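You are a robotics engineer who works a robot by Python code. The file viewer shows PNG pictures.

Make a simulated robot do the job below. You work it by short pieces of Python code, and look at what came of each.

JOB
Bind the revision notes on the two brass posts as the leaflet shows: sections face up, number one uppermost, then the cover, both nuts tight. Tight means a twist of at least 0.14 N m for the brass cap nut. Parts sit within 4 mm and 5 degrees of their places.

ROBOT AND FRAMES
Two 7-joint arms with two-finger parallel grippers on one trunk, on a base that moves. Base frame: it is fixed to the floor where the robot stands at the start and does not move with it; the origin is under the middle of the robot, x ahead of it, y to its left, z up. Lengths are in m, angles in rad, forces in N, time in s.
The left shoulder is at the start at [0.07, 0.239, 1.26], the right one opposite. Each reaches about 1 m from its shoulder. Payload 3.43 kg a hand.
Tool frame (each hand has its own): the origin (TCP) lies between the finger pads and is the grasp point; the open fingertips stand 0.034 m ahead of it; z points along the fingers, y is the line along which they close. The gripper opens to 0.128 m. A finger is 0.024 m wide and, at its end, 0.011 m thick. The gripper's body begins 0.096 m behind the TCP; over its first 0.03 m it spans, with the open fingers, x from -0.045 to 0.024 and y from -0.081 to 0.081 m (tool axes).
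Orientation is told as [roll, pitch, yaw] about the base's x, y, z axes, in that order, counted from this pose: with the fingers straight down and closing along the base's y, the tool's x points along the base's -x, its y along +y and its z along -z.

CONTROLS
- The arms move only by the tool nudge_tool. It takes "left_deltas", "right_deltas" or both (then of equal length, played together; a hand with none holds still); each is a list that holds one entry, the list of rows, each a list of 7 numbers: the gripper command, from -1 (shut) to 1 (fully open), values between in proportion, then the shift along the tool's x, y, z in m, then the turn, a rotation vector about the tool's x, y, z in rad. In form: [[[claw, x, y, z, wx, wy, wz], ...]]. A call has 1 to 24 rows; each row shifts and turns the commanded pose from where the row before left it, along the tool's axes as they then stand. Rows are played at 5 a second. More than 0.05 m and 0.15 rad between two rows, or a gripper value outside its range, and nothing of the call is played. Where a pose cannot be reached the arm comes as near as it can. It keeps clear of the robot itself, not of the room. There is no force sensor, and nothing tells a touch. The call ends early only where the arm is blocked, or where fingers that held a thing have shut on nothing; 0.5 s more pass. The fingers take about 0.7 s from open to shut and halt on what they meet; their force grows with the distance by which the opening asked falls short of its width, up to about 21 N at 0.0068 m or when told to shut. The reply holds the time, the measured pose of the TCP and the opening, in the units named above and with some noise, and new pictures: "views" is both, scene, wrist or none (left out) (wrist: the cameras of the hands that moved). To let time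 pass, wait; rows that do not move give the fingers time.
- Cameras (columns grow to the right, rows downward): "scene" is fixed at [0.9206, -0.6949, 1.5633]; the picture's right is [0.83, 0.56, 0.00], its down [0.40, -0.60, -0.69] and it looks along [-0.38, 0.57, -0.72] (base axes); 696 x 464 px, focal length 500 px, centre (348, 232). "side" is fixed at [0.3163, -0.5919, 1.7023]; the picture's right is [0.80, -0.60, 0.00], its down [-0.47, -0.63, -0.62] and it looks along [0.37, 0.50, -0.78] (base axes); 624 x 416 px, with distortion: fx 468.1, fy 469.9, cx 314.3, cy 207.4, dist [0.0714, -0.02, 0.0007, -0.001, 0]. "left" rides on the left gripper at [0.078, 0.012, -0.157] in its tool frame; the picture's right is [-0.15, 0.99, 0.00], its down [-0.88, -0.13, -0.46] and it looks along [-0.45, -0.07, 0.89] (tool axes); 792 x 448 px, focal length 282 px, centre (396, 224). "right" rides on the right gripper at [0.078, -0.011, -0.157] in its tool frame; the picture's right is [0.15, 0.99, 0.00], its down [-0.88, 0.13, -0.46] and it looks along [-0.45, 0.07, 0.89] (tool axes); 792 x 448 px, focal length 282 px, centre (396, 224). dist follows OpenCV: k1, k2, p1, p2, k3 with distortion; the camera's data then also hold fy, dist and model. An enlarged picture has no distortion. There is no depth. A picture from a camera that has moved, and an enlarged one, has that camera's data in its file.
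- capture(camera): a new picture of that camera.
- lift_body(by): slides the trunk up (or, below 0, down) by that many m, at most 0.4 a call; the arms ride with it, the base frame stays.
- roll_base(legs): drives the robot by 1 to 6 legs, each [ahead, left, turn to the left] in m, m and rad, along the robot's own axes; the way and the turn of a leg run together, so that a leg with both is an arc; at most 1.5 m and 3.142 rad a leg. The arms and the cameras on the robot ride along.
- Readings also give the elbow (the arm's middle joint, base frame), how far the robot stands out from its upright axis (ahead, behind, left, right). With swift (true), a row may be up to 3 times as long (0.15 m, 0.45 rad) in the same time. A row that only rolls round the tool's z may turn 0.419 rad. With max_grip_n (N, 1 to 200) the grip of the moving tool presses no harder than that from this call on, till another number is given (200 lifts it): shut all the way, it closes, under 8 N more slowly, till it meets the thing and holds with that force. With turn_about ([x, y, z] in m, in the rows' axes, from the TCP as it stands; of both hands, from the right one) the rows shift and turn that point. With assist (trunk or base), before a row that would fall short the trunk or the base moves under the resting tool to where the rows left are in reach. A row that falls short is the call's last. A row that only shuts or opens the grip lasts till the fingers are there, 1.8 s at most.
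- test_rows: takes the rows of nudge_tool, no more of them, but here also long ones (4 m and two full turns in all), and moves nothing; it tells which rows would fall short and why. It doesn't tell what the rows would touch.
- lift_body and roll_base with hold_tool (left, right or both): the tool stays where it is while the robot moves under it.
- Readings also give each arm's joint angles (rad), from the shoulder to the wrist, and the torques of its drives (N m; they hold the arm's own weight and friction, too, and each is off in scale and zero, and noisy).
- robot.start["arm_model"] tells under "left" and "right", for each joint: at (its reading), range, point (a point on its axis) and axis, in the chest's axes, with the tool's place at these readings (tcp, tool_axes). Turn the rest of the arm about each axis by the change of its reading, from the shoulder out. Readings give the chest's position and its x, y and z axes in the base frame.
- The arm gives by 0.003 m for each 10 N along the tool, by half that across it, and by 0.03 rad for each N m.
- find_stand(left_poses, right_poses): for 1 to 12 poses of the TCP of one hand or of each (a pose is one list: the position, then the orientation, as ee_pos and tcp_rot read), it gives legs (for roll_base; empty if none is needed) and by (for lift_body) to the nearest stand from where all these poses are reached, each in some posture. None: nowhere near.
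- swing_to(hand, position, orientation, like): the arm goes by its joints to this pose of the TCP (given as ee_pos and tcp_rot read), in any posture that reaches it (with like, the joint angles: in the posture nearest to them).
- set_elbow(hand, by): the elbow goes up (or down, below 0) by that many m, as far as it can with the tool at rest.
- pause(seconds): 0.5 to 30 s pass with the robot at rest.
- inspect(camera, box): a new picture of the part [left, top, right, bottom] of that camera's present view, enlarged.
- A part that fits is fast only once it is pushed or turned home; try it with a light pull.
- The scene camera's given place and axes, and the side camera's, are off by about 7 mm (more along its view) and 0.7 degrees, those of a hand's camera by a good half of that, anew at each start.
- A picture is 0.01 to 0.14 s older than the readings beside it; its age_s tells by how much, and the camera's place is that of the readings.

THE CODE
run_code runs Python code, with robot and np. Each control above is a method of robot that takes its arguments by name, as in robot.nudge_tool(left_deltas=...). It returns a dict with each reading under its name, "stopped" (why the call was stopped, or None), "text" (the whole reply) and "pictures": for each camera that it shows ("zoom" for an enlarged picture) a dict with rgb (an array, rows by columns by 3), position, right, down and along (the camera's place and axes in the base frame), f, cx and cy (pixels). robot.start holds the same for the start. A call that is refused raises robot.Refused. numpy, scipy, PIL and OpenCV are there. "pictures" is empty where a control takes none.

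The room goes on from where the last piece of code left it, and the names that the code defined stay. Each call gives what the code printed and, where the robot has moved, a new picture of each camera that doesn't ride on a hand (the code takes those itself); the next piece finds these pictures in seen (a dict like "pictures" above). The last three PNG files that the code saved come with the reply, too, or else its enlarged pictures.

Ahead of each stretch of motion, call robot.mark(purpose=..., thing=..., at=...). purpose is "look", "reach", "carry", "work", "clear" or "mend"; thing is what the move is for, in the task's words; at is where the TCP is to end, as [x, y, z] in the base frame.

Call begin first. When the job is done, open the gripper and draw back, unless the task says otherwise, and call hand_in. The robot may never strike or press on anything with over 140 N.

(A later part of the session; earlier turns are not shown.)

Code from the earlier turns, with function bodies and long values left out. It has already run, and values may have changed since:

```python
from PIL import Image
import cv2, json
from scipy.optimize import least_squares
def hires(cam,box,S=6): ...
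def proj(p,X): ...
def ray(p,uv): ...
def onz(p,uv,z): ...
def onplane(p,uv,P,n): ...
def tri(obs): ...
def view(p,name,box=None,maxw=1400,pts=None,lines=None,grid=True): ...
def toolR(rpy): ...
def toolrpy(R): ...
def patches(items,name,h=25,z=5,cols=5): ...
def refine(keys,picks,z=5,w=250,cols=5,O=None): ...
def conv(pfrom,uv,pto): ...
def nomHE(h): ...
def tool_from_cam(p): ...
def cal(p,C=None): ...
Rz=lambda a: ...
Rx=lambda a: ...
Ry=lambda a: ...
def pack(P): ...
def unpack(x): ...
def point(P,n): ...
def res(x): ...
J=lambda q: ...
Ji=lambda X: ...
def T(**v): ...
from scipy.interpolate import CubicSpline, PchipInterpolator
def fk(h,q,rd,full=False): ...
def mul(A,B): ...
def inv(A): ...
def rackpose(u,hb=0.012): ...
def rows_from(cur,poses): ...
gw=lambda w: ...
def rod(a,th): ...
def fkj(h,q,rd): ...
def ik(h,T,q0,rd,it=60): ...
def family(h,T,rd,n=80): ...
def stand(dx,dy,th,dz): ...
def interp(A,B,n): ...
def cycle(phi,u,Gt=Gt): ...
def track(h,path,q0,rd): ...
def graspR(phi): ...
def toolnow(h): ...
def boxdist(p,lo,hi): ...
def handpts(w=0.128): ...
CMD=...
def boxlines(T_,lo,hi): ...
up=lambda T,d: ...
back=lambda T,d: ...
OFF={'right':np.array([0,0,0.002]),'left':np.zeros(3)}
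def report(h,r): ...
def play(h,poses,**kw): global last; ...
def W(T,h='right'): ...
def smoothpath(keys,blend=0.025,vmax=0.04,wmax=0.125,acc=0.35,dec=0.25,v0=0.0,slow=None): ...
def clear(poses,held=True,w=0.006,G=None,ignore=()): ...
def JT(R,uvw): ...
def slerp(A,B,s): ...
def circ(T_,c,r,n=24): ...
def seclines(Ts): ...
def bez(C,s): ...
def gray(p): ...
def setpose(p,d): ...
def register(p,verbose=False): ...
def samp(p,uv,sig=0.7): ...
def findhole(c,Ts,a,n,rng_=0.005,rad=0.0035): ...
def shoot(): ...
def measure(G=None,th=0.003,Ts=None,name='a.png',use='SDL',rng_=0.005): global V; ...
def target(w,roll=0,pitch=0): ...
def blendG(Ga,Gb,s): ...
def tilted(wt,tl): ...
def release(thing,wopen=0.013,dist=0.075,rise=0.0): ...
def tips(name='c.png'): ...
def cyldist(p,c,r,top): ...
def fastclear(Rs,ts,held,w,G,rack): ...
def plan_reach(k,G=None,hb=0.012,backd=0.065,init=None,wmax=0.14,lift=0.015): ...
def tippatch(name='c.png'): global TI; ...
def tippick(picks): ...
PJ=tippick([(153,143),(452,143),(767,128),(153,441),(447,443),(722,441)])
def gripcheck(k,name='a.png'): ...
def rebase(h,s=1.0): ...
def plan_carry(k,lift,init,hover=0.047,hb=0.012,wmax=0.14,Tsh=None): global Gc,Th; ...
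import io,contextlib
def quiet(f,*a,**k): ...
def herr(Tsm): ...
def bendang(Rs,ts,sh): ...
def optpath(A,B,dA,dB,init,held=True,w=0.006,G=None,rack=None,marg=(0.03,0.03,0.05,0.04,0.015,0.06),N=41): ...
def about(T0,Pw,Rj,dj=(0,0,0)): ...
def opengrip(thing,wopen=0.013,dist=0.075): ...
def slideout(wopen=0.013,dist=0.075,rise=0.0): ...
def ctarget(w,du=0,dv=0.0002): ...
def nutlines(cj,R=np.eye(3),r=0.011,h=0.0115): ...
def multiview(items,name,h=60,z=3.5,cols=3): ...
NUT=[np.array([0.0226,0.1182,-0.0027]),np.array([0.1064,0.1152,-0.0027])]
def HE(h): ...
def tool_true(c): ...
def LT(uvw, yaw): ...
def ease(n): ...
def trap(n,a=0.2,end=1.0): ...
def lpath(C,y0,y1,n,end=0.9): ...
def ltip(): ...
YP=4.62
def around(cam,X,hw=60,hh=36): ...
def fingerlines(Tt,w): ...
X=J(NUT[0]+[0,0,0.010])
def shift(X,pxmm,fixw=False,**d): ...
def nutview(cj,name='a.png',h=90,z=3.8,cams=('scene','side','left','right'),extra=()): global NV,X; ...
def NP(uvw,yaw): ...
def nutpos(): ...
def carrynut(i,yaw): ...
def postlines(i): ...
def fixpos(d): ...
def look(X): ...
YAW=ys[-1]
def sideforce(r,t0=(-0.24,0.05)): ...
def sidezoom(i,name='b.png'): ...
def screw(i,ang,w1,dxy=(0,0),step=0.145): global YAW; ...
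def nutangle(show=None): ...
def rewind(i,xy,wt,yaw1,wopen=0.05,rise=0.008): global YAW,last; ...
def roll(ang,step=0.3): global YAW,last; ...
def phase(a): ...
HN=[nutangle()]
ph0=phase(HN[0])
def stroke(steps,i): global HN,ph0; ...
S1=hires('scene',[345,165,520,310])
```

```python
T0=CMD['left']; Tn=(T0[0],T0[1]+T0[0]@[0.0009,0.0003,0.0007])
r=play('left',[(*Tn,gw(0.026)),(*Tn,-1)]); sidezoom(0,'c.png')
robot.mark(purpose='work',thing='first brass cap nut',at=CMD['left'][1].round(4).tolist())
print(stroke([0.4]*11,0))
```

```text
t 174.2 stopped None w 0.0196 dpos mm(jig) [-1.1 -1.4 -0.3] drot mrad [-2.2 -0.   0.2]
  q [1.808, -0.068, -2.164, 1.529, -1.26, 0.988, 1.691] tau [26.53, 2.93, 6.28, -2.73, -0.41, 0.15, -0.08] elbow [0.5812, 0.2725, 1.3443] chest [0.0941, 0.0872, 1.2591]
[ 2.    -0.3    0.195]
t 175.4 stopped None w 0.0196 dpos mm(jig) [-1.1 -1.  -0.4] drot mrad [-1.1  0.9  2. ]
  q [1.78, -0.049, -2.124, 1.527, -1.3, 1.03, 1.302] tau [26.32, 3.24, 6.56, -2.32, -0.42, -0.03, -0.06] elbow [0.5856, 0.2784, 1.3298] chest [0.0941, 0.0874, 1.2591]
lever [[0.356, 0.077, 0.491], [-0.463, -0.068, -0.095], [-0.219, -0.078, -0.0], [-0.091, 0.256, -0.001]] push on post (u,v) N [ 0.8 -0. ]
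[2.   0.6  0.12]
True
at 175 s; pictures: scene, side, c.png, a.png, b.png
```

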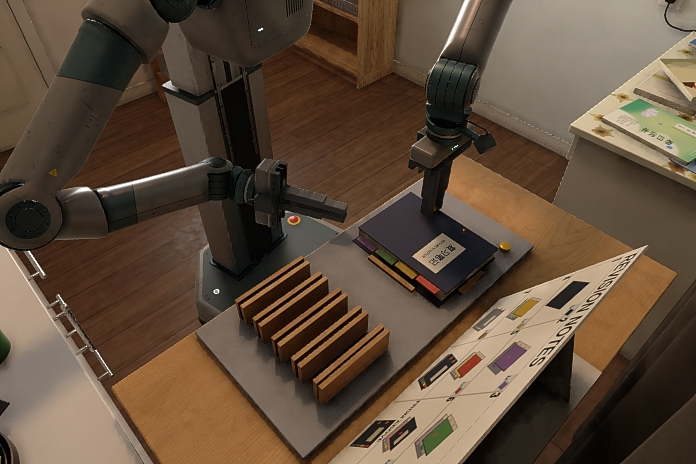

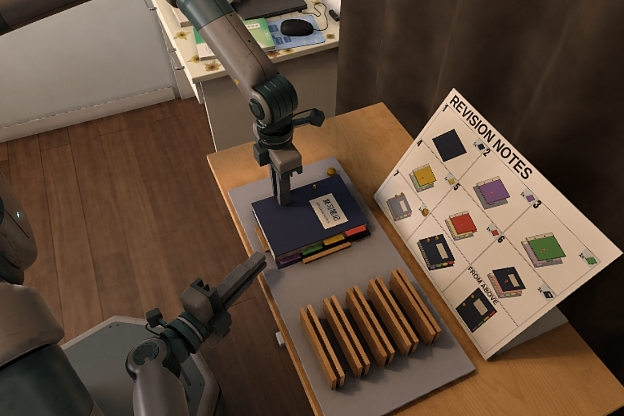

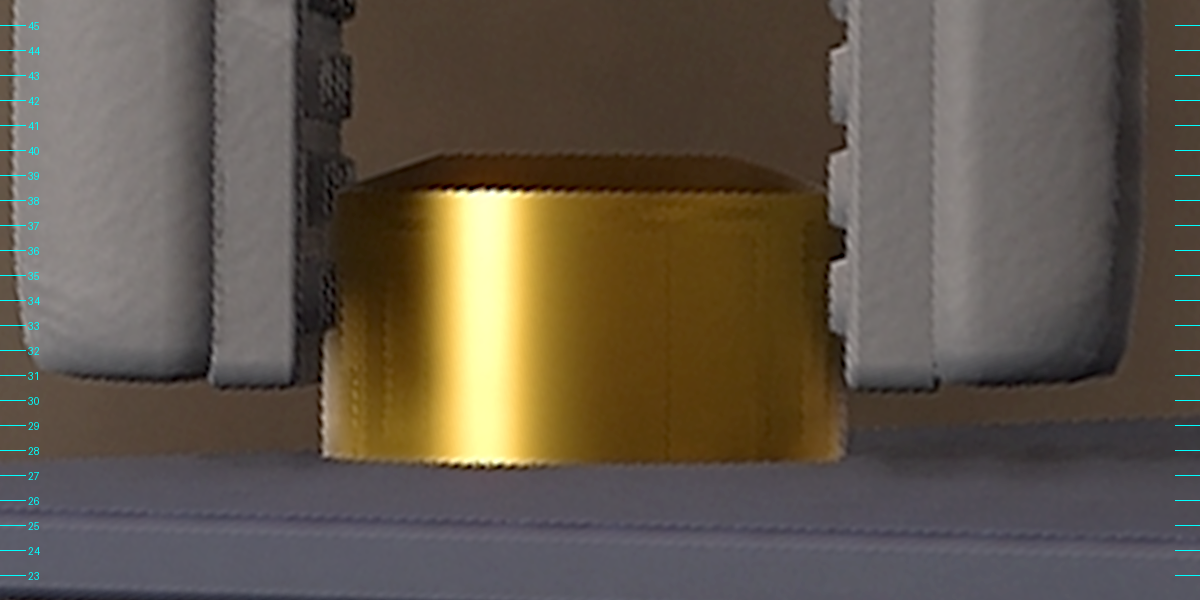

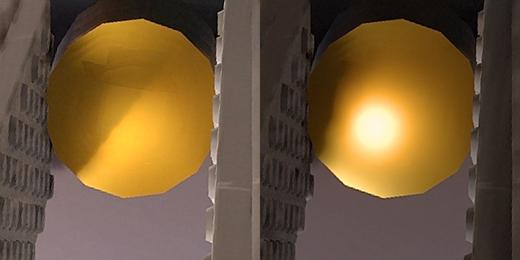

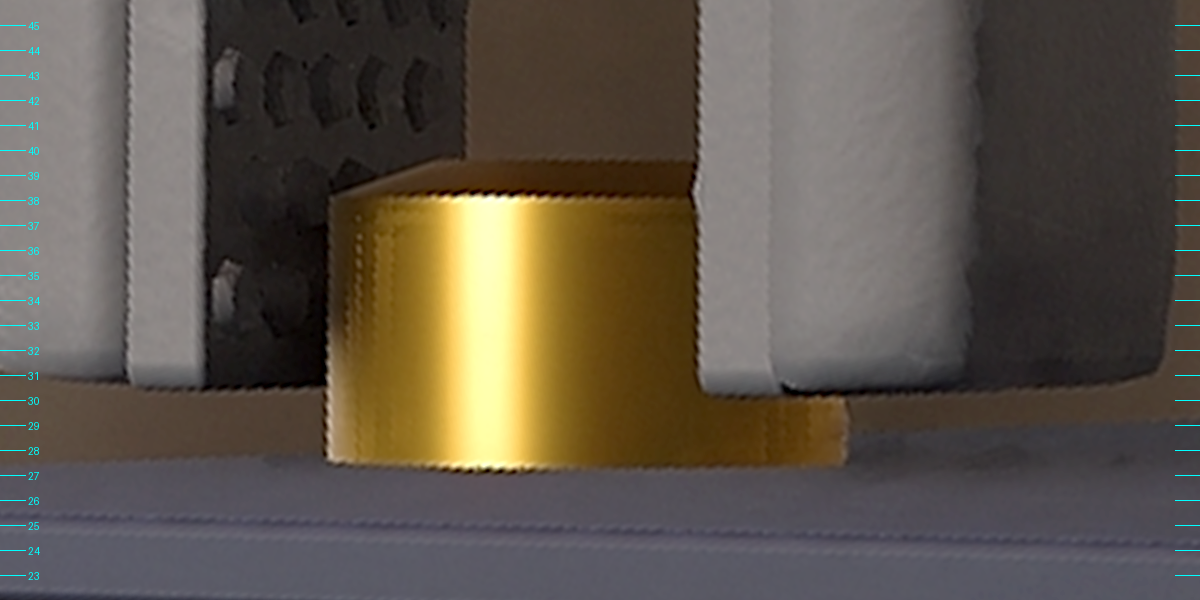

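```python
def phase(a):
    g=cv2.GaussianBlur(a.astype(np.float32),(0,0),2); th=np.linspace(0,2*np.pi,280,endpoint=False); th=th[np.abs(np.sin(th))>0.45]; best=(0,)
    ph=np.arange(0,2*np.pi/14,0.01)[:,None]; rr=210*np.cos(np.pi/14)/np.cos((th-ph)%(2*np.pi/14)-np.pi/14)
    for cx in np.arange(280,321,2.):
        for cy in np.arange(230,361,2.):
            f=lambda d:g[np.clip(cy+(rr+d)*np.sin(th),0,599).astype(int),np.clip(cx+(rr+d)*np.cos(th),0,599).astype(int)]
            s=np.sqrt(np.linalg.norm(f(1.5)-f(-1.5),axis=-1)).mean(1)
            if s.max()>best[0]: best=(s.max(),(300-cy)*0.05,(cx-300)*0.05,ph[s.argmax(),0])
    return np.array(best[1:])
print([phase(a) for a in HN]); NT=np.array([0,0,0.0368])
print(stroke([0.33]*12,0))
```

```text
[array([2.5 , 0.3 , 0.34]), array([2.5 , 0.4 , 0.34])]
[1.9  0.2  0.33]
t 176.6 stopped None w 0.0196 dpos mm(jig) [-0.7 -0.4  0.5] drot mrad [5.3 0.7 2. ]
  q [1.761, -0.04, -2.094, 1.525, -1.33, 1.063, 0.983] tau [26.72, 2.98, 7.33, -2.15, -0.43, -0.12, -0.07] elbow [0.5825, 0.2834, 1.3252] chest [0.0941, 0.0874, 1.2591]
lever [[0.357, 0.077, 0.491], [-0.455, -0.077, -0.088], [-0.225, -0.078, -0.001], [-0.089, 0.258, 0.001]] push on post (u,v) N [ 1.  -0.3]
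[1.9  0.2  0.33]
t 178.1 stopped None w 0.0196 dpos mm(jig) [-0.6 -0.   0.5] drot mrad [ 4.4 -0.6  3. ]
  q [1.749, -0.031, -2.077, 1.529, -1.351, 1.077, 0.66] tau [26.46, 1.19, 7.05, -1.22, -0.09, -0.35, -0.13] elbow [0.5853, 0.2869, 1.3194] chest [0.0944, 0.0875, 1.2592]
lever [[0.357, 0.077, 0.491], [-0.451, -0.082, -0.083], [-0.228, -0.076, -0.001], [-0.087, 0.259, 0.0]] push on post (u,v) N [-0.1 -1.6]
[1.9  0.2  0.33]
t 179.2 stopped None w 0.0196 dpos mm(jig) [-0.3  0.1  0.4] drot mrad [ 6.  -2.9  2. ]
  q [1.731, -0.023, -2.054, 1.527, -1.375, 1.1, 0.335] tau [25.51, 1.16, 7.95, -1.37, -0.51, -0.99, -0.13] elbow [0.588, 0.2907, 1.3157] chest [0.0939, 0.087, 1.26]
lever [[0.358, 0.077, 0.491], [-0.445, -0.09, -0.077], [-0.231, -0.076, -0.002], [-0.085, 0.259, 0.0]] push on post (u,v) N [ 2.2 -3.3]
[1.9  0.2  0.33]
t 180.3 stopped None w 0.0196 dpos mm(jig) [-0.8  0.7  0.3] drot mrad [ 1.6 -1.6  3. ]
  q [1.714, -0.014, -2.028, 1.525, -1.395, 1.124, 0.01] tau [26.21, 1.11, 8.65, -1.25, -0.18, -0.9, -0.13] elbow [0.5848, 0.2915, 1.308] chest [0.0942, 0.0868, 1.26]
lever [[0.357, 0.077, 0.492], [-0.438, -0.098, -0.07], [-0.234, -0.077, -0.001], [-0.085, 0.259, -0.0]] push on post (u,v) N [ 0.9 -3.4]
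[1.8  0.2  0.33]
t 181.7 stopped None w 0.0196 dpos mm(jig) [-0.5  0.9  0.3] drot mrad [-0. -1.  4.]
  q [1.698, -0.003, -2.005, 1.529, -1.417, 1.143, -0.316] tau [26.28, 1.16, 8.01, -0.01, -0.18, -0.26, -0.18] elbow [0.5886, 0.2973, 1.2993] chest [0.0952, 0.0866, 1.2601]
lever [[0.357, 0.077, 0.491], [-0.433, -0.104, -0.063], [-0.236, -0.076, -0.001], [-0.084, 0.26, -0.001]] push on post (u,v) N [ 0.1 -1.2]
[1.8  0.2  0.32]
True
at 182 s; pictures: scene, side, a.png, b.png
```

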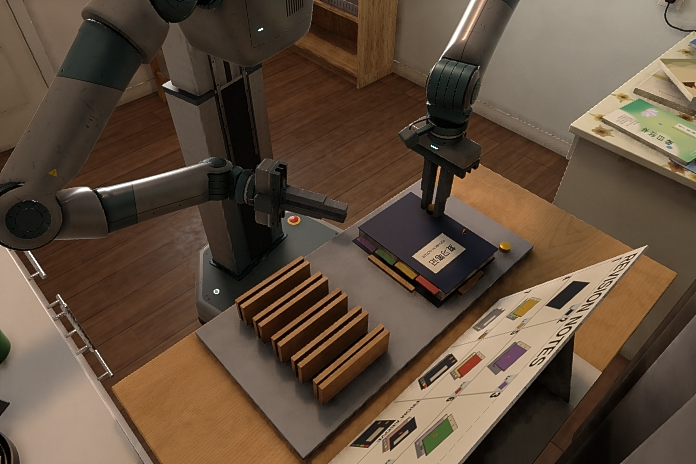

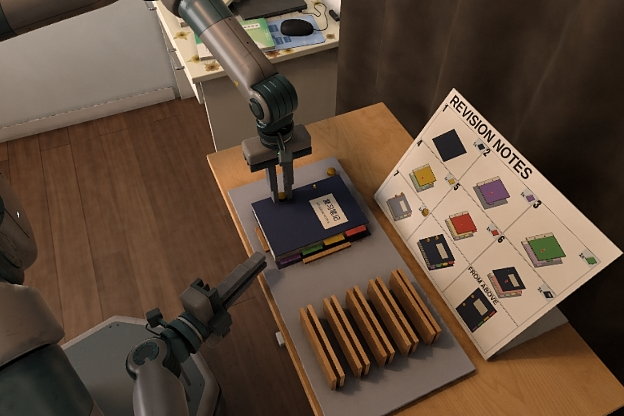

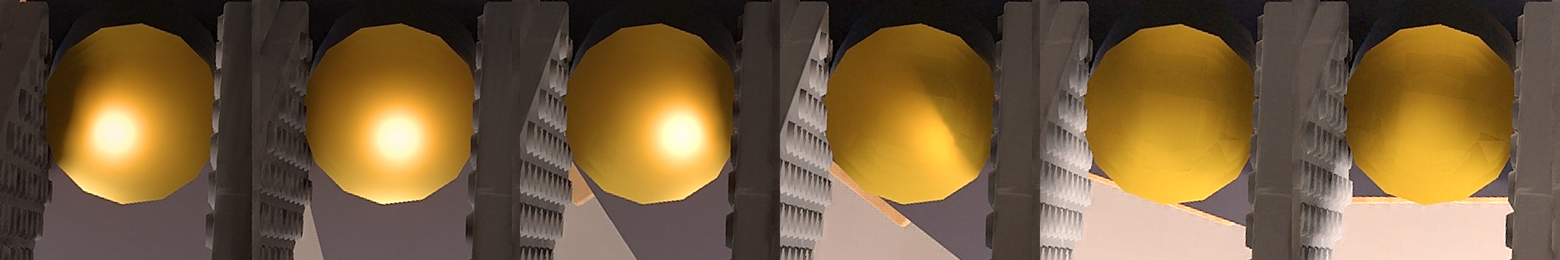

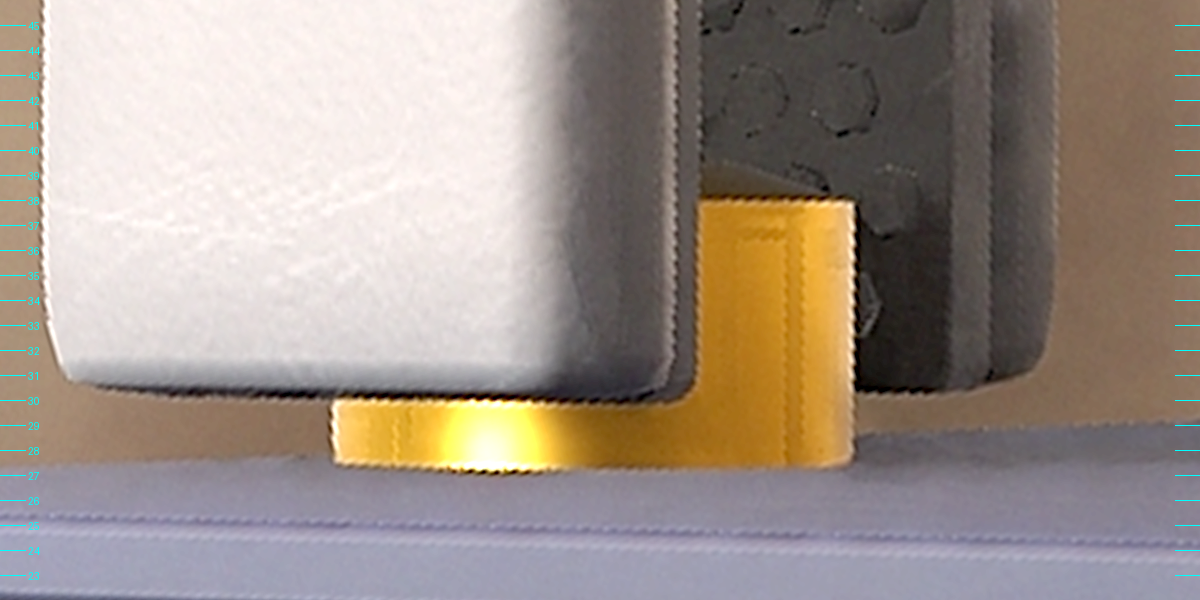

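```python
def tighten(i,step=0.2,nmax=10,lim=-0.30):
    global HN
    HN=[nutangle()]; p0=phase(HN[0]); print(p0)
    for k in range(nmax):
        r=roll(step); HN.append(nutangle()); ph=phase(HN[-1]); print(ph)
        sl=abs((ph[2]-p0[2]+0.2244)%0.4488-0.2244)
        if r['left_joint torques'][6]<=lim or r['stopped'] or sl>0.07 or r['left_joint angles'][6]<-2.7: break
    Image.fromarray(np.hstack(HN[-5:])).resize((300*len(HN[-5:]),300)).save('a.png'); sidezoom(i)
tighten(0)
```

```text
[1.8  0.2  0.32]
t 182.6 stopped None w 0.0197 dpos mm(jig) [-0.  -0.5  0.4] drot mrad [ 0.6 -2.2  3. ]
  q [1.7, -0.007, -2.007, 1.525, -1.414, 1.145, -0.517] tau [26.22, 1.31, 8.07, -0.58, -0.08, -0.14, -0.2] elbow [0.5867, 0.2941, 1.3003] chest [0.0946, 0.0855, 1.2596]
lever [[0.357, 0.077, 0.492], [-0.432, -0.103, -0.064], [-0.236, -0.076, -0.002], [-0.084, 0.26, 0.0]] push on post (u,v) N [-0.4 -0.9]
[0.7 0.2 0.2]
at 183 s; pictures: scene, side, a.png, b.png
```

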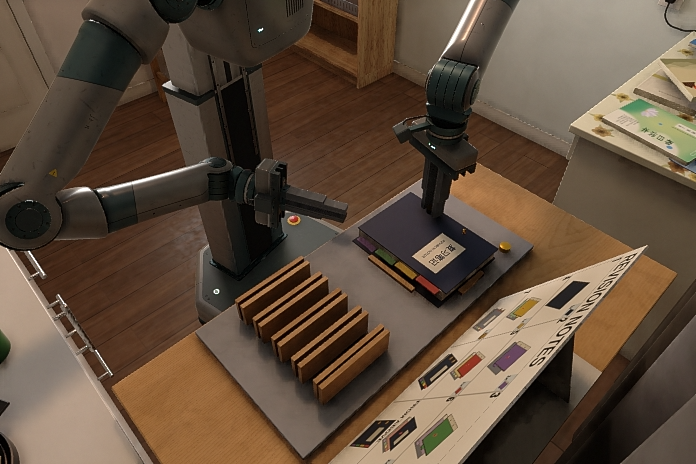

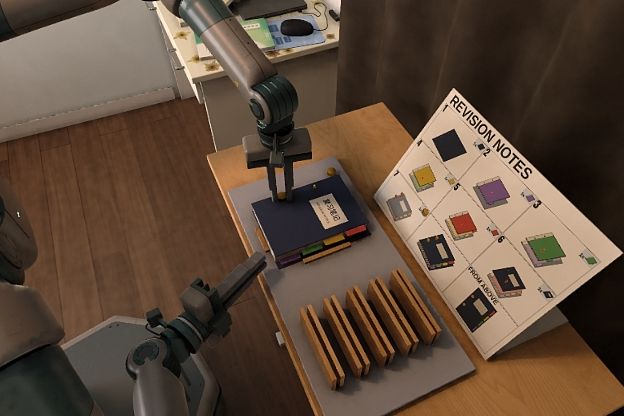

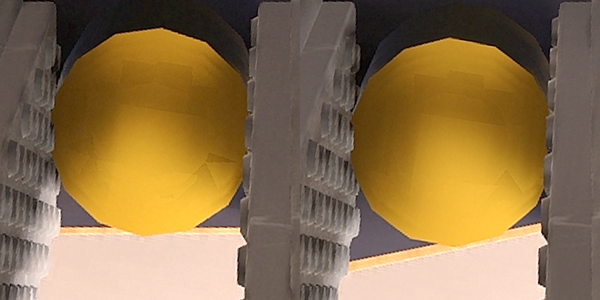

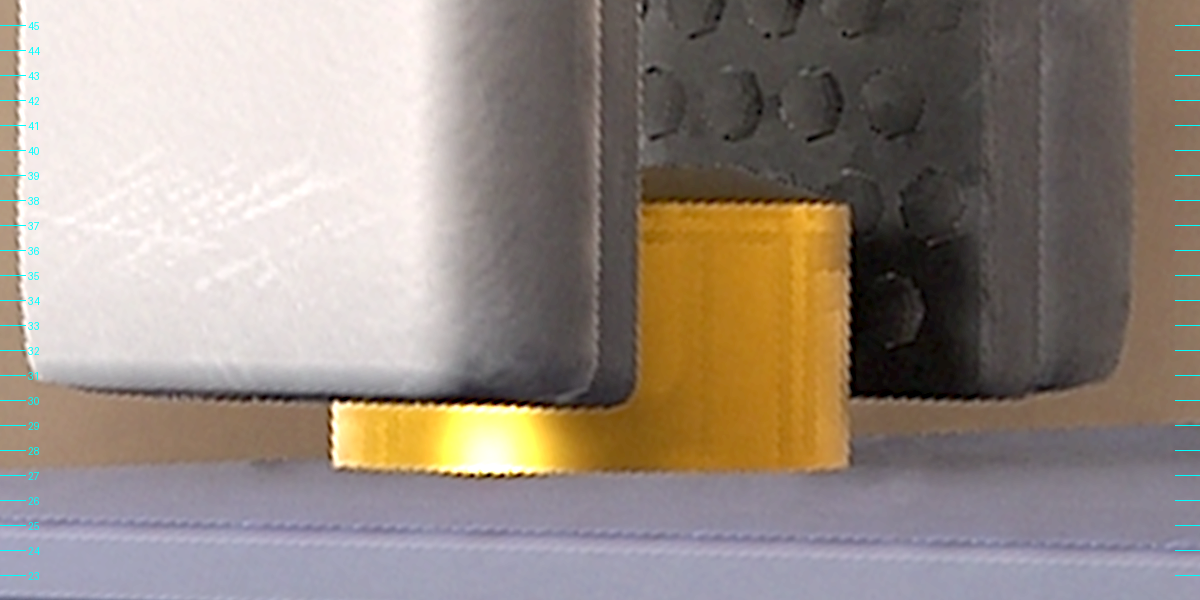

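```python
def tighten2(i,step=0.16,n=5):
    global HN
    HN=[nutangle()]; pp=phase(HN[0]); out=[]
    for k in range(n):
        with contextlib.redirect_stdout(io.StringIO()): r=roll(step)
        HN.append(nutangle()); ph=phase(HN[-1]); sl=-((ph[2]-pp[2]+0.3)%0.4488-0.3); pp=ph
        print('tau',r['left_joint torques'],'w',r['left_width'],'nut advanced %.2f'%(step-sl),'place',ph[:2],'q7',r['left_joint angles'][6],r['stopped']); out.append((r['left_joint torques'][6],step-sl))
        if r['left_joint torques'][6]<=-0.33 or r['stopped'] or r['left_joint angles'][6]<-2.72: break
    Image.fromarray(np.hstack(HN[-6:])).resize((260*len(HN[-6:]),260)).save('a.png'); sidezoom(i); return out
tighten2(0)
```

```text
tau [25.37, 1.53, 7.35, 0.6, 0.22, 0.35, -0.27] w 0.0198 nut advanced 0.08 place [0.5 0.2] q7 -0.667 None
tau [25.5, 1.67, 7.23, 0.42, 0.14, 0.35, -0.2] w 0.0201 nut advanced 0.07 place [-0.2  0.2] q7 -0.82 None
tau [27.05, 2.62, 7.81, -0.15, 0.11, 0.5, -0.21] w 0.0202 nut advanced -0.04 place [-0.8  0.2] q7 -0.981 None
tau [26.09, 2.63, 6.66, 0.17, 0.03, 0.7, -0.15] w 0.0197 nut advanced -0.00 place [0.1 0.2] q7 -1.143 None
tau [26.66, 1.0, 7.82, 0.44, 0.19, 0.67, -0.29] w 0.0199 nut advanced 0.02 place [0.5 0.2] q7 -1.3 None
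at 187 s; pictures: scene, side, a.png, b.png
```

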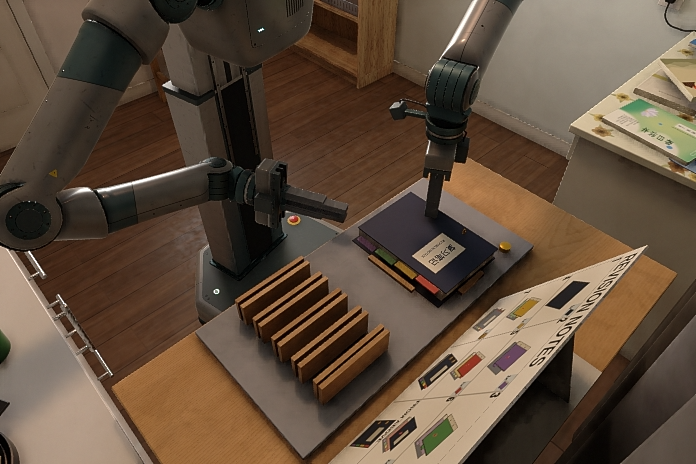

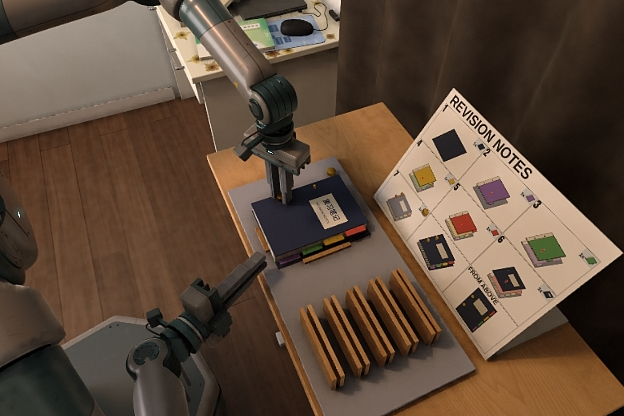

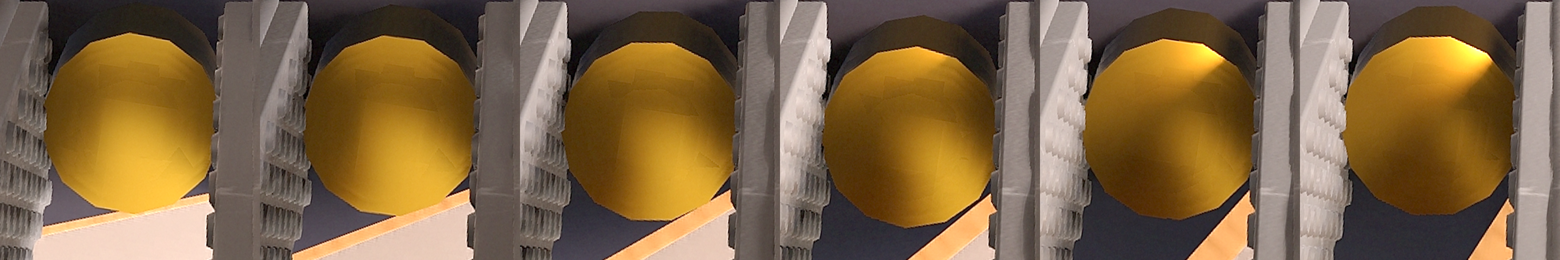

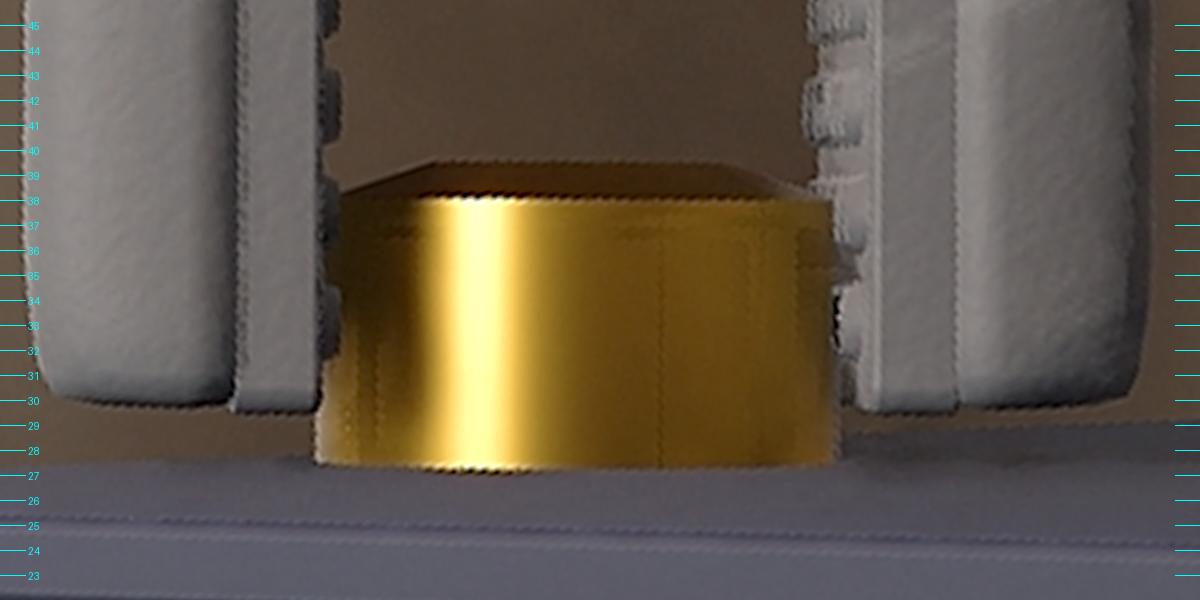

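```python
print(YAW)
Y2=1.65; g=gw(0.038)
robot.mark(purpose='clear',thing='first brass cap nut',at=LT(np.r_[PJ[0][:2],0.055],YAW)[1].round(4).tolist())
r=play('left',[(*CMD['left'],g)])
a=ltip(); b=np.r_[NUT[1][:2],0.012]
K=[CMD['left'],LT(np.r_[a[:2],0.06],YAW+0.12),LT(np.r_[b[:2],0.06],Y2-0.1),LT(np.r_[b[:2],0.035],Y2),LT(b,Y2)]
ps,U=smoothpath(K,blend=0.008,vmax=0.03,wmax=0.14,acc=0.35,dec=0.2)
poses=[(*p,g) for p in ps]; print(np.array([np.r_[Ji(p[1])-[0,0,0.034],toolrpy(p[0])[2]] for p in ps]))
tx=robot.test_rows(left_deltas=[rows_from(CMD['left'],poses+[(*LT(np.r_[b[:2],-0.001],Y2),g)])])['text']; print(tx); assert tx.startswith('every')
robot.mark(purpose='reach',thing='second brass cap nut',at=LT(np.r_[b[:2],-0.0007],Y2)[1].round(4).tolist())
r=play('left',poses); YAW=Y2
nutview(NUT[1],cams=('scene','side','left'))
```

```text
0.34999999999999953
t 188.0 stopped None w 0.0376 dpos mm(jig) [-0.5 -1.  -0.7] drot mrad [ 1.9 -1.2  0. ]
  q [1.667, 0.009, -1.96, 1.529, -1.456, 1.187, -1.311] tau [27.71, 1.18, 8.34, -0.93, -0.09, 0.22, 0.01] elbow [0.5906, 0.2987, 1.2864] chest [0.0948, 0.0854, 1.2596]
[[-0.04   0.068  0.037  0.374]
 [-0.04   0.068  0.053  0.446]
 [-0.027  0.072  0.06   0.569]
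 [-0.008  0.078  0.06   0.709]
 [ 0.011  0.084  0.06   0.848]
 [ 0.03   0.09   0.06   0.988]
 [ 0.048  0.096  0.06   1.128]
 [ 0.067  0.102  0.06   1.267]
 [ 0.086  0.108  0.06   1.407]
 [ 0.102  0.113  0.058  1.534]
 [ 0.105  0.114  0.04   1.624]
 [ 0.105  0.114  0.025  1.649]
 [ 0.105  0.114  0.016  1.65 ]
 [ 0.105  0.114  0.012  1.65 ]]
every row is in reach
t 191.1 stopped None w 0.0376 dpos mm(jig) [ 0.6 -1.4  0.2] drot mrad [ 2.5 -1.3  3. ]
  q [1.56, -0.127, -1.988, 0.833, -1.293, 1.258, -0.567] tau [31.15, 0.54, 5.23, -2.03, -0.26, 0.02, -0.04] elbow [0.581, 0.2448, 1.2417] chest [0.0948, 0.0867, 1.2609]
at 191 s; pictures: scene, side, a.png
```

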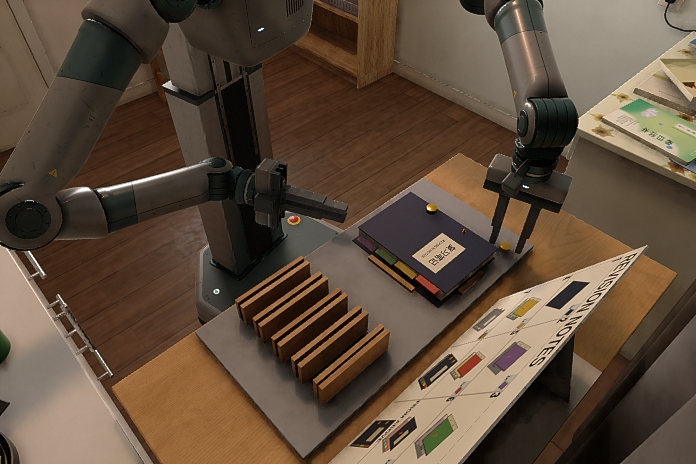

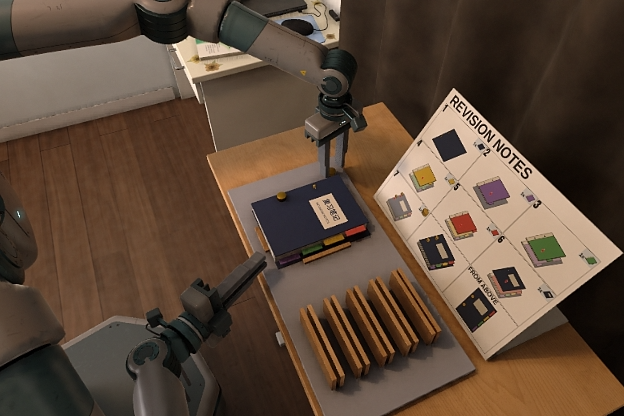

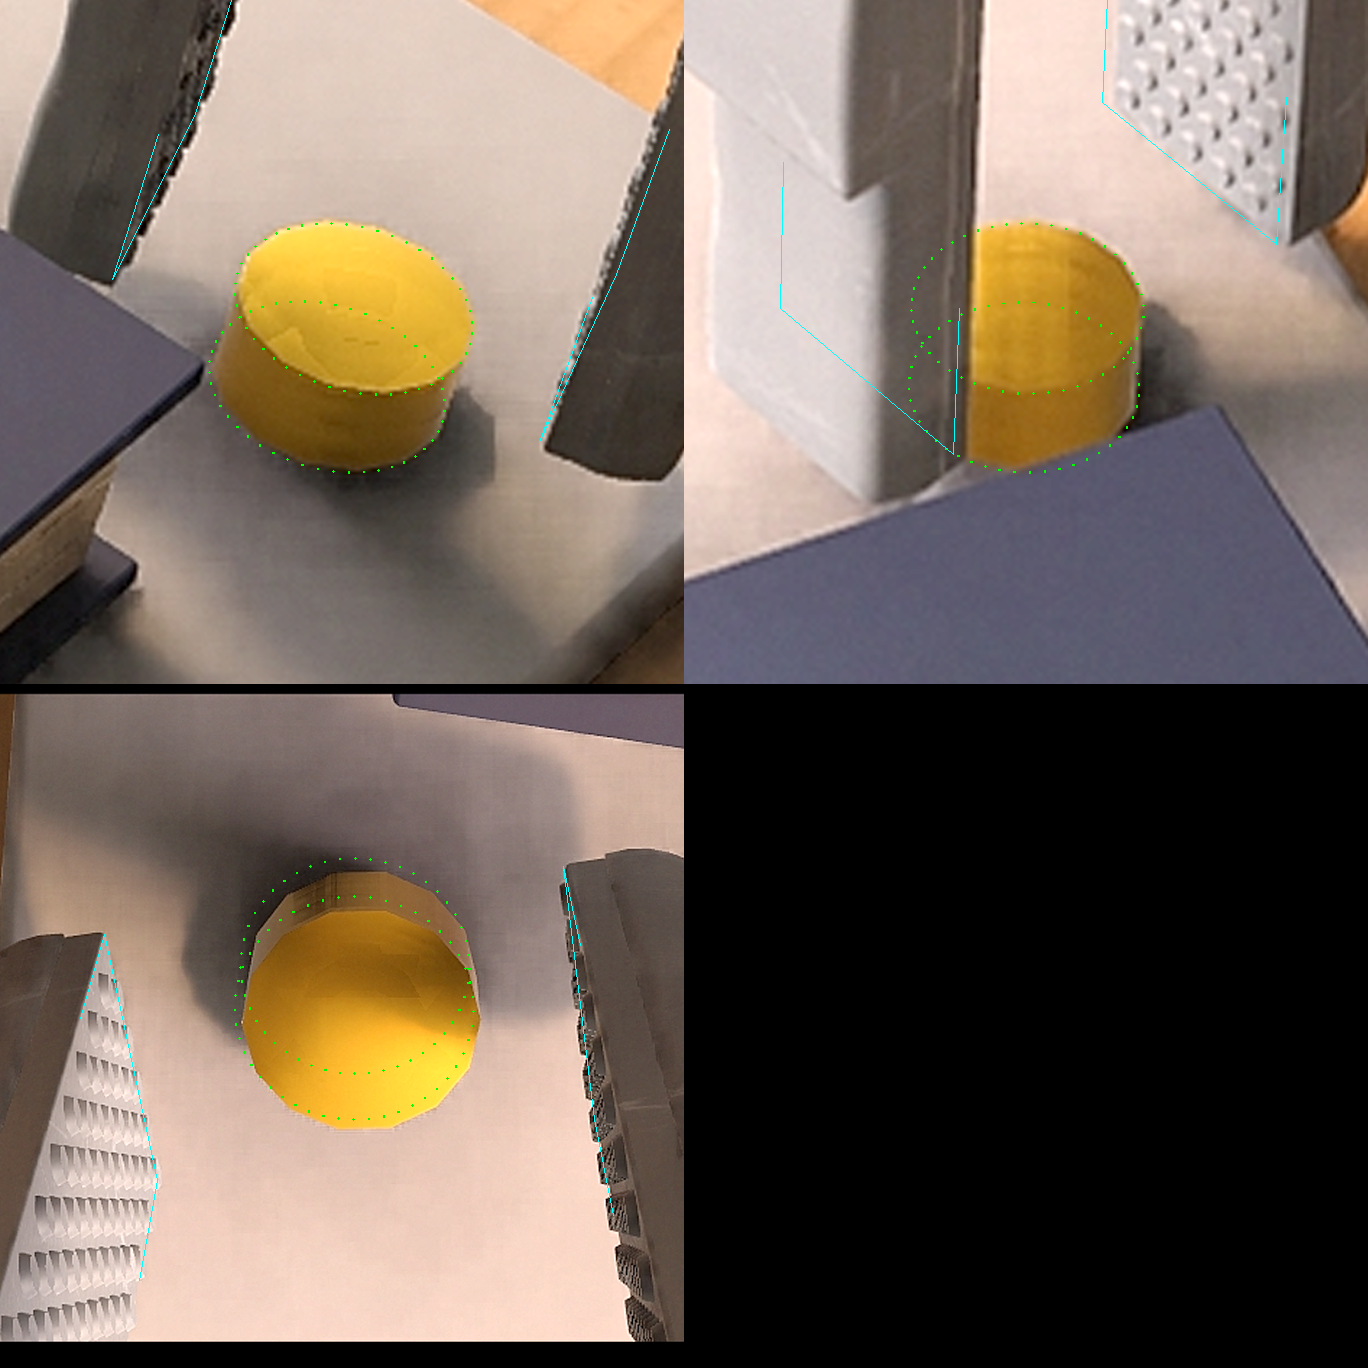

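```python
df=shift(X,11.02,scene=(1,9),side=(12,5),left=(-7,-12)); fixpos(df*0.85)
r=play('left',[(*LT(np.r_[NUT[1][:2],w],YAW),gw(o)) for w,o in ((0.0085,0.038),(0.004,0.038),(0.0005,0.032),(-0.0009,0.032))])
TI=[(c,proj(c,J(PJ[1])),k) for k,c in look(J(PJ[1])).items() if k!='left']; patches(TI,'b.png',h=25,z=6,cols=3)
nutview(NUT[1],cams=('scene','side','left'))
```

```text
shift mm [ 0.747 -1.055  0.099] res [-0.5  0.6  0.5 -0.4  0.4  0.6  0. ]
t 192.3 stopped None w 0.0315 dpos mm(jig) [-0.4 -0.2 -0.4] drot mrad [2.9 0.9 3. ]
  q [1.539, -0.131, -1.995, 0.824, -1.304, 1.244, -0.571] tau [31.38, 1.11, 5.05, -1.35, -0.28, 0.31, -0.01] elbow [0.5801, 0.2439, 1.2337] chest [0.0947, 0.0867, 1.2609]
at 192 s; pictures: scene, side, b.png, a.png
```

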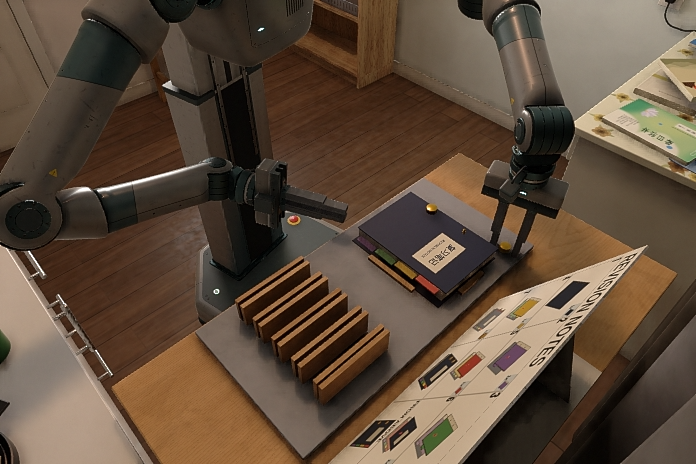

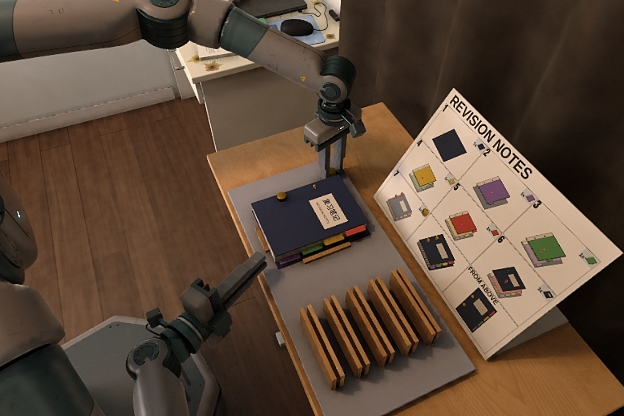

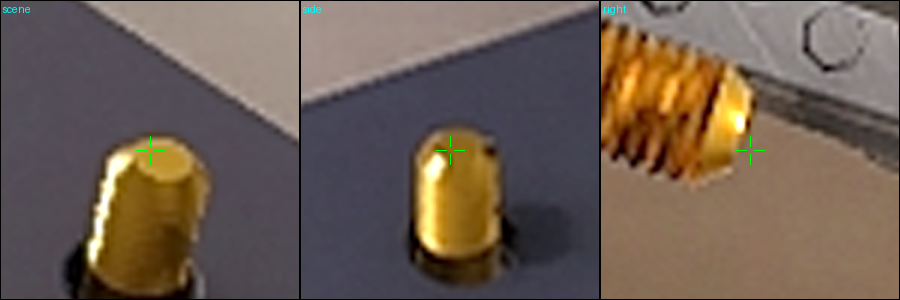

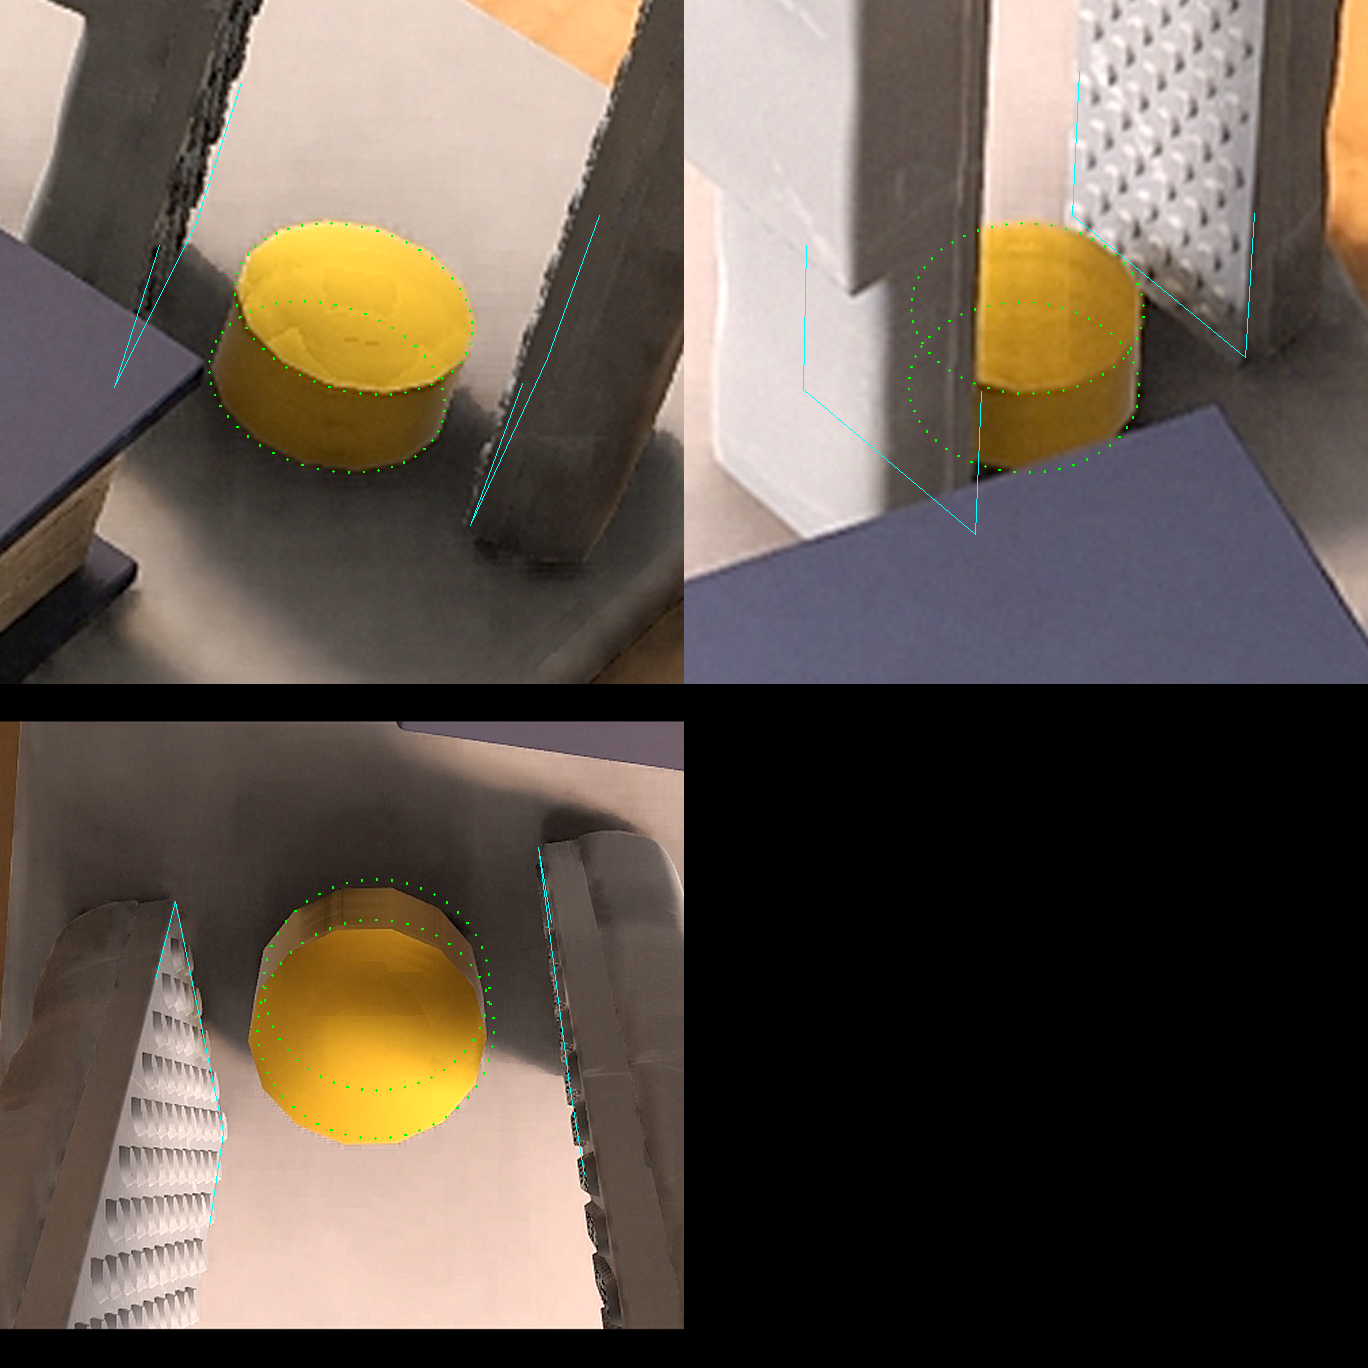

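```python
pp=[Ji(onz(TI[j][0],TI[j][1]+np.array(d)/6,J(PJ[1])[2])) for j,d in((0,(15,10)),(1,(7,-2)))]; print(pp)
PJ[1]=np.mean(pp,0)
p=TI[2][0]; uv=TI[2][1]+np.array([-7,-38])/6
s=least_squares(lambda d:proj(setpose(p,np.r_[0,0,0,d,0]),J(PJ[1]))-uv,np.zeros(2),x_scale=1e-3); RC={k:v for k,v in setpose(p,np.r_[0,0,0,s.x,0]).items() if k in('position','right','down','along')}
r=play('left',[(*CMD['left'],-1)]); assert r['left_width']>0.018
NT=np.array([-0.0004,0,0.0354]); print(phase(nutangle()))
YP2=4.78
a=nutpos(); b=np.r_[PJ[1][:2],0.0405]; n=24
t=np.linspace(0,1,n+1)[1:]; K=[CMD['left'],NP(a+[0,0,0.063],YAW),NP(b+[0,0,0.02],YAW),NP(b,YAW)]
dense,U=smoothpath(K,blend=0.011,vmax=0.002,acc=5,dec=5); D=np.array([a]+[Ji(q[1]+q[0]@NT-OFF['left']) for q in dense]); sD_=np.linspace(0,1,len(D))
sp=PchipInterpolator([0,0.04,0.17,0.3,0.8,0.96,1],[0,0.03,0.27,0.42,0.88,0.99,1])(t)
inc=np.r_[0.0,0.04,0.1,[0.148]*19,0.1,0.05]; inc*=min(1,(YP2-YAW)/inc.sum()); ys=YAW+np.cumsum(inc)
poses=[(*NP([np.interp(s_,sD_,D[:,k]) for k in range(3)],y),-1) for s_,y in zip(sp,ys)]
fl=np.array([[x,y,z] for x in(-0.012,0.012) for y in(-0.026,0.026) for z in(0.034,0.02)])
print(np.array([np.r_[Ji(q[1])-[0,0,0.0354],y,boxdist(Ji(fl@q[0].T+q[1]),[-0.11,-0.085,0],[0.11,0.084,0.028]).min()] for q,y in zip(poses,ys)]))
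tx=robot.test_rows(left_deltas=[rows_from(CMD['left'],poses)])['text']; print(tx)
```

```text
[array([0.041, 0.068, 0.036]), array([0.04 , 0.068, 0.036])]
t 192.8 stopped None w 0.0203 dpos mm(jig) [-0.2  0.3 -0.3] drot mrad [2.9 0.9 3. ]
  q [1.538, -0.133, -1.993, 0.819, -1.302, 1.246, -0.574] tau [30.71, -0.11, 5.62, -1.71, -0.12, -0.06, -0.04] elbow [0.5816, 0.2414, 1.2347] chest [0.0945, 0.0869, 1.2609]
[0.   0.1  0.12]
[[0.105 0.114 0.003 1.65  0.011]
 [0.105 0.114 0.013 1.69  0.01 ]
 [0.105 0.114 0.026 1.79  0.008]
 [0.105 0.114 0.038 1.938 0.013]
 [0.105 0.114 0.046 2.086 0.02 ]
 [0.104 0.113 0.053 2.234 0.027]
 [0.101 0.111 0.058 2.382 0.031]
 [0.096 0.107 0.06  2.53  0.033]
 [0.09  0.103 0.061 2.678 0.034]
 [0.085 0.1   0.061 2.826 0.034]
 [0.08  0.096 0.061 2.974 0.034]
 [0.075 0.093 0.061 3.122 0.034]
 [0.071 0.089 0.061 3.27  0.034]
 [0.066 0.086 0.061 3.418 0.034]
 [0.061 0.083 0.061 3.566 0.034]
 [0.057 0.079 0.061 3.714 0.034]
 [0.052 0.076 0.06  3.862 0.034]
 [0.048 0.073 0.06  4.01  0.033]
 [0.044 0.071 0.058 4.158 0.031]
 [0.042 0.069 0.054 4.306 0.028]
 [0.04  0.068 0.05  4.454 0.023]
 [0.04  0.067 0.045 4.602 0.019]
 [0.039 0.067 0.042 4.702 0.016]
 [0.039 0.067 0.041 4.752 0.014]]
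every row is in reach
at 193 s; pictures: scene, side, 1356_zoom.png
```

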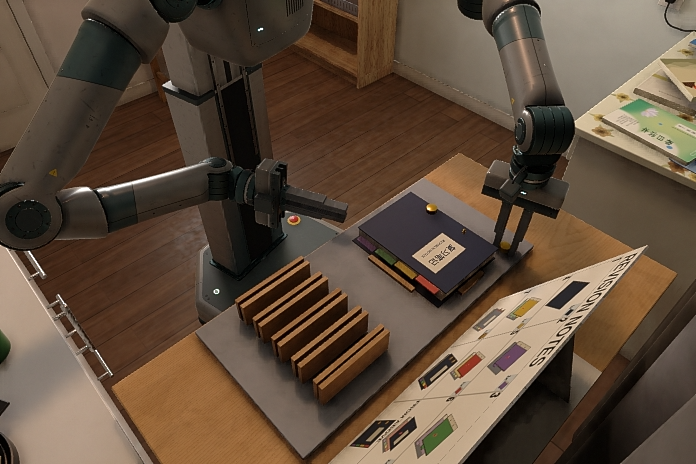

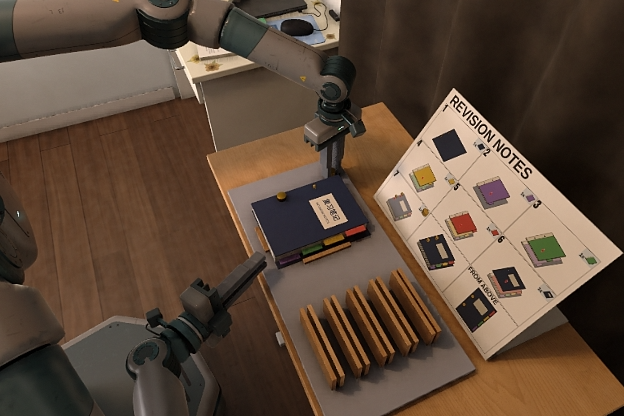

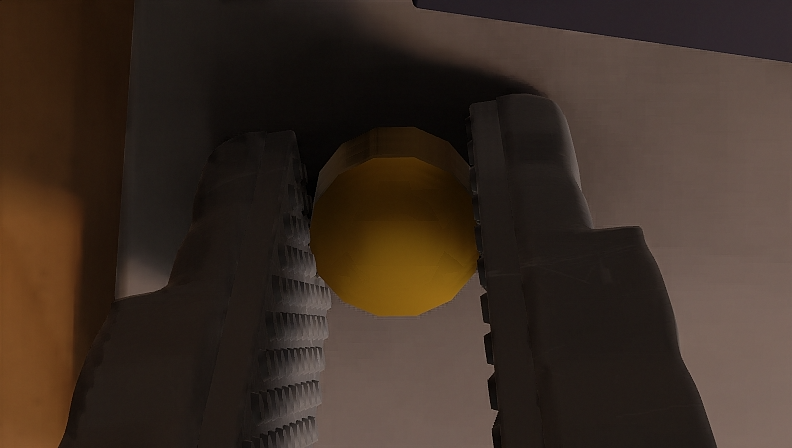

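```python
robot.mark(purpose='carry',thing='second brass cap nut',at=NP(np.r_[PJ[1][:2],0.030],YP2)[1].round(4).tolist())
r=play('left',poses); YAW=YP2=ys[-1]; NT=np.array([0,0,0.0354])
nutview(nutpos(),extra=postlines(1)); sidezoom(1)
```

```text
t 198.3 stopped None w 0.0203 dpos mm(jig) [-1.1 -0.4 -2.1] drot mrad [3.9 1.  0.2]
  q [1.784, -0.155, -2.217, 1.189, -1.066, 1.056, 2.749] tau [29.4, 3.15, 5.78, -3.65, -0.12, 0.22, -0.04] elbow [0.576, 0.2387, 1.3301] chest [0.0955, 0.0852, 1.2593]
at 198 s; pictures: scene, side, a.png, b.png
```

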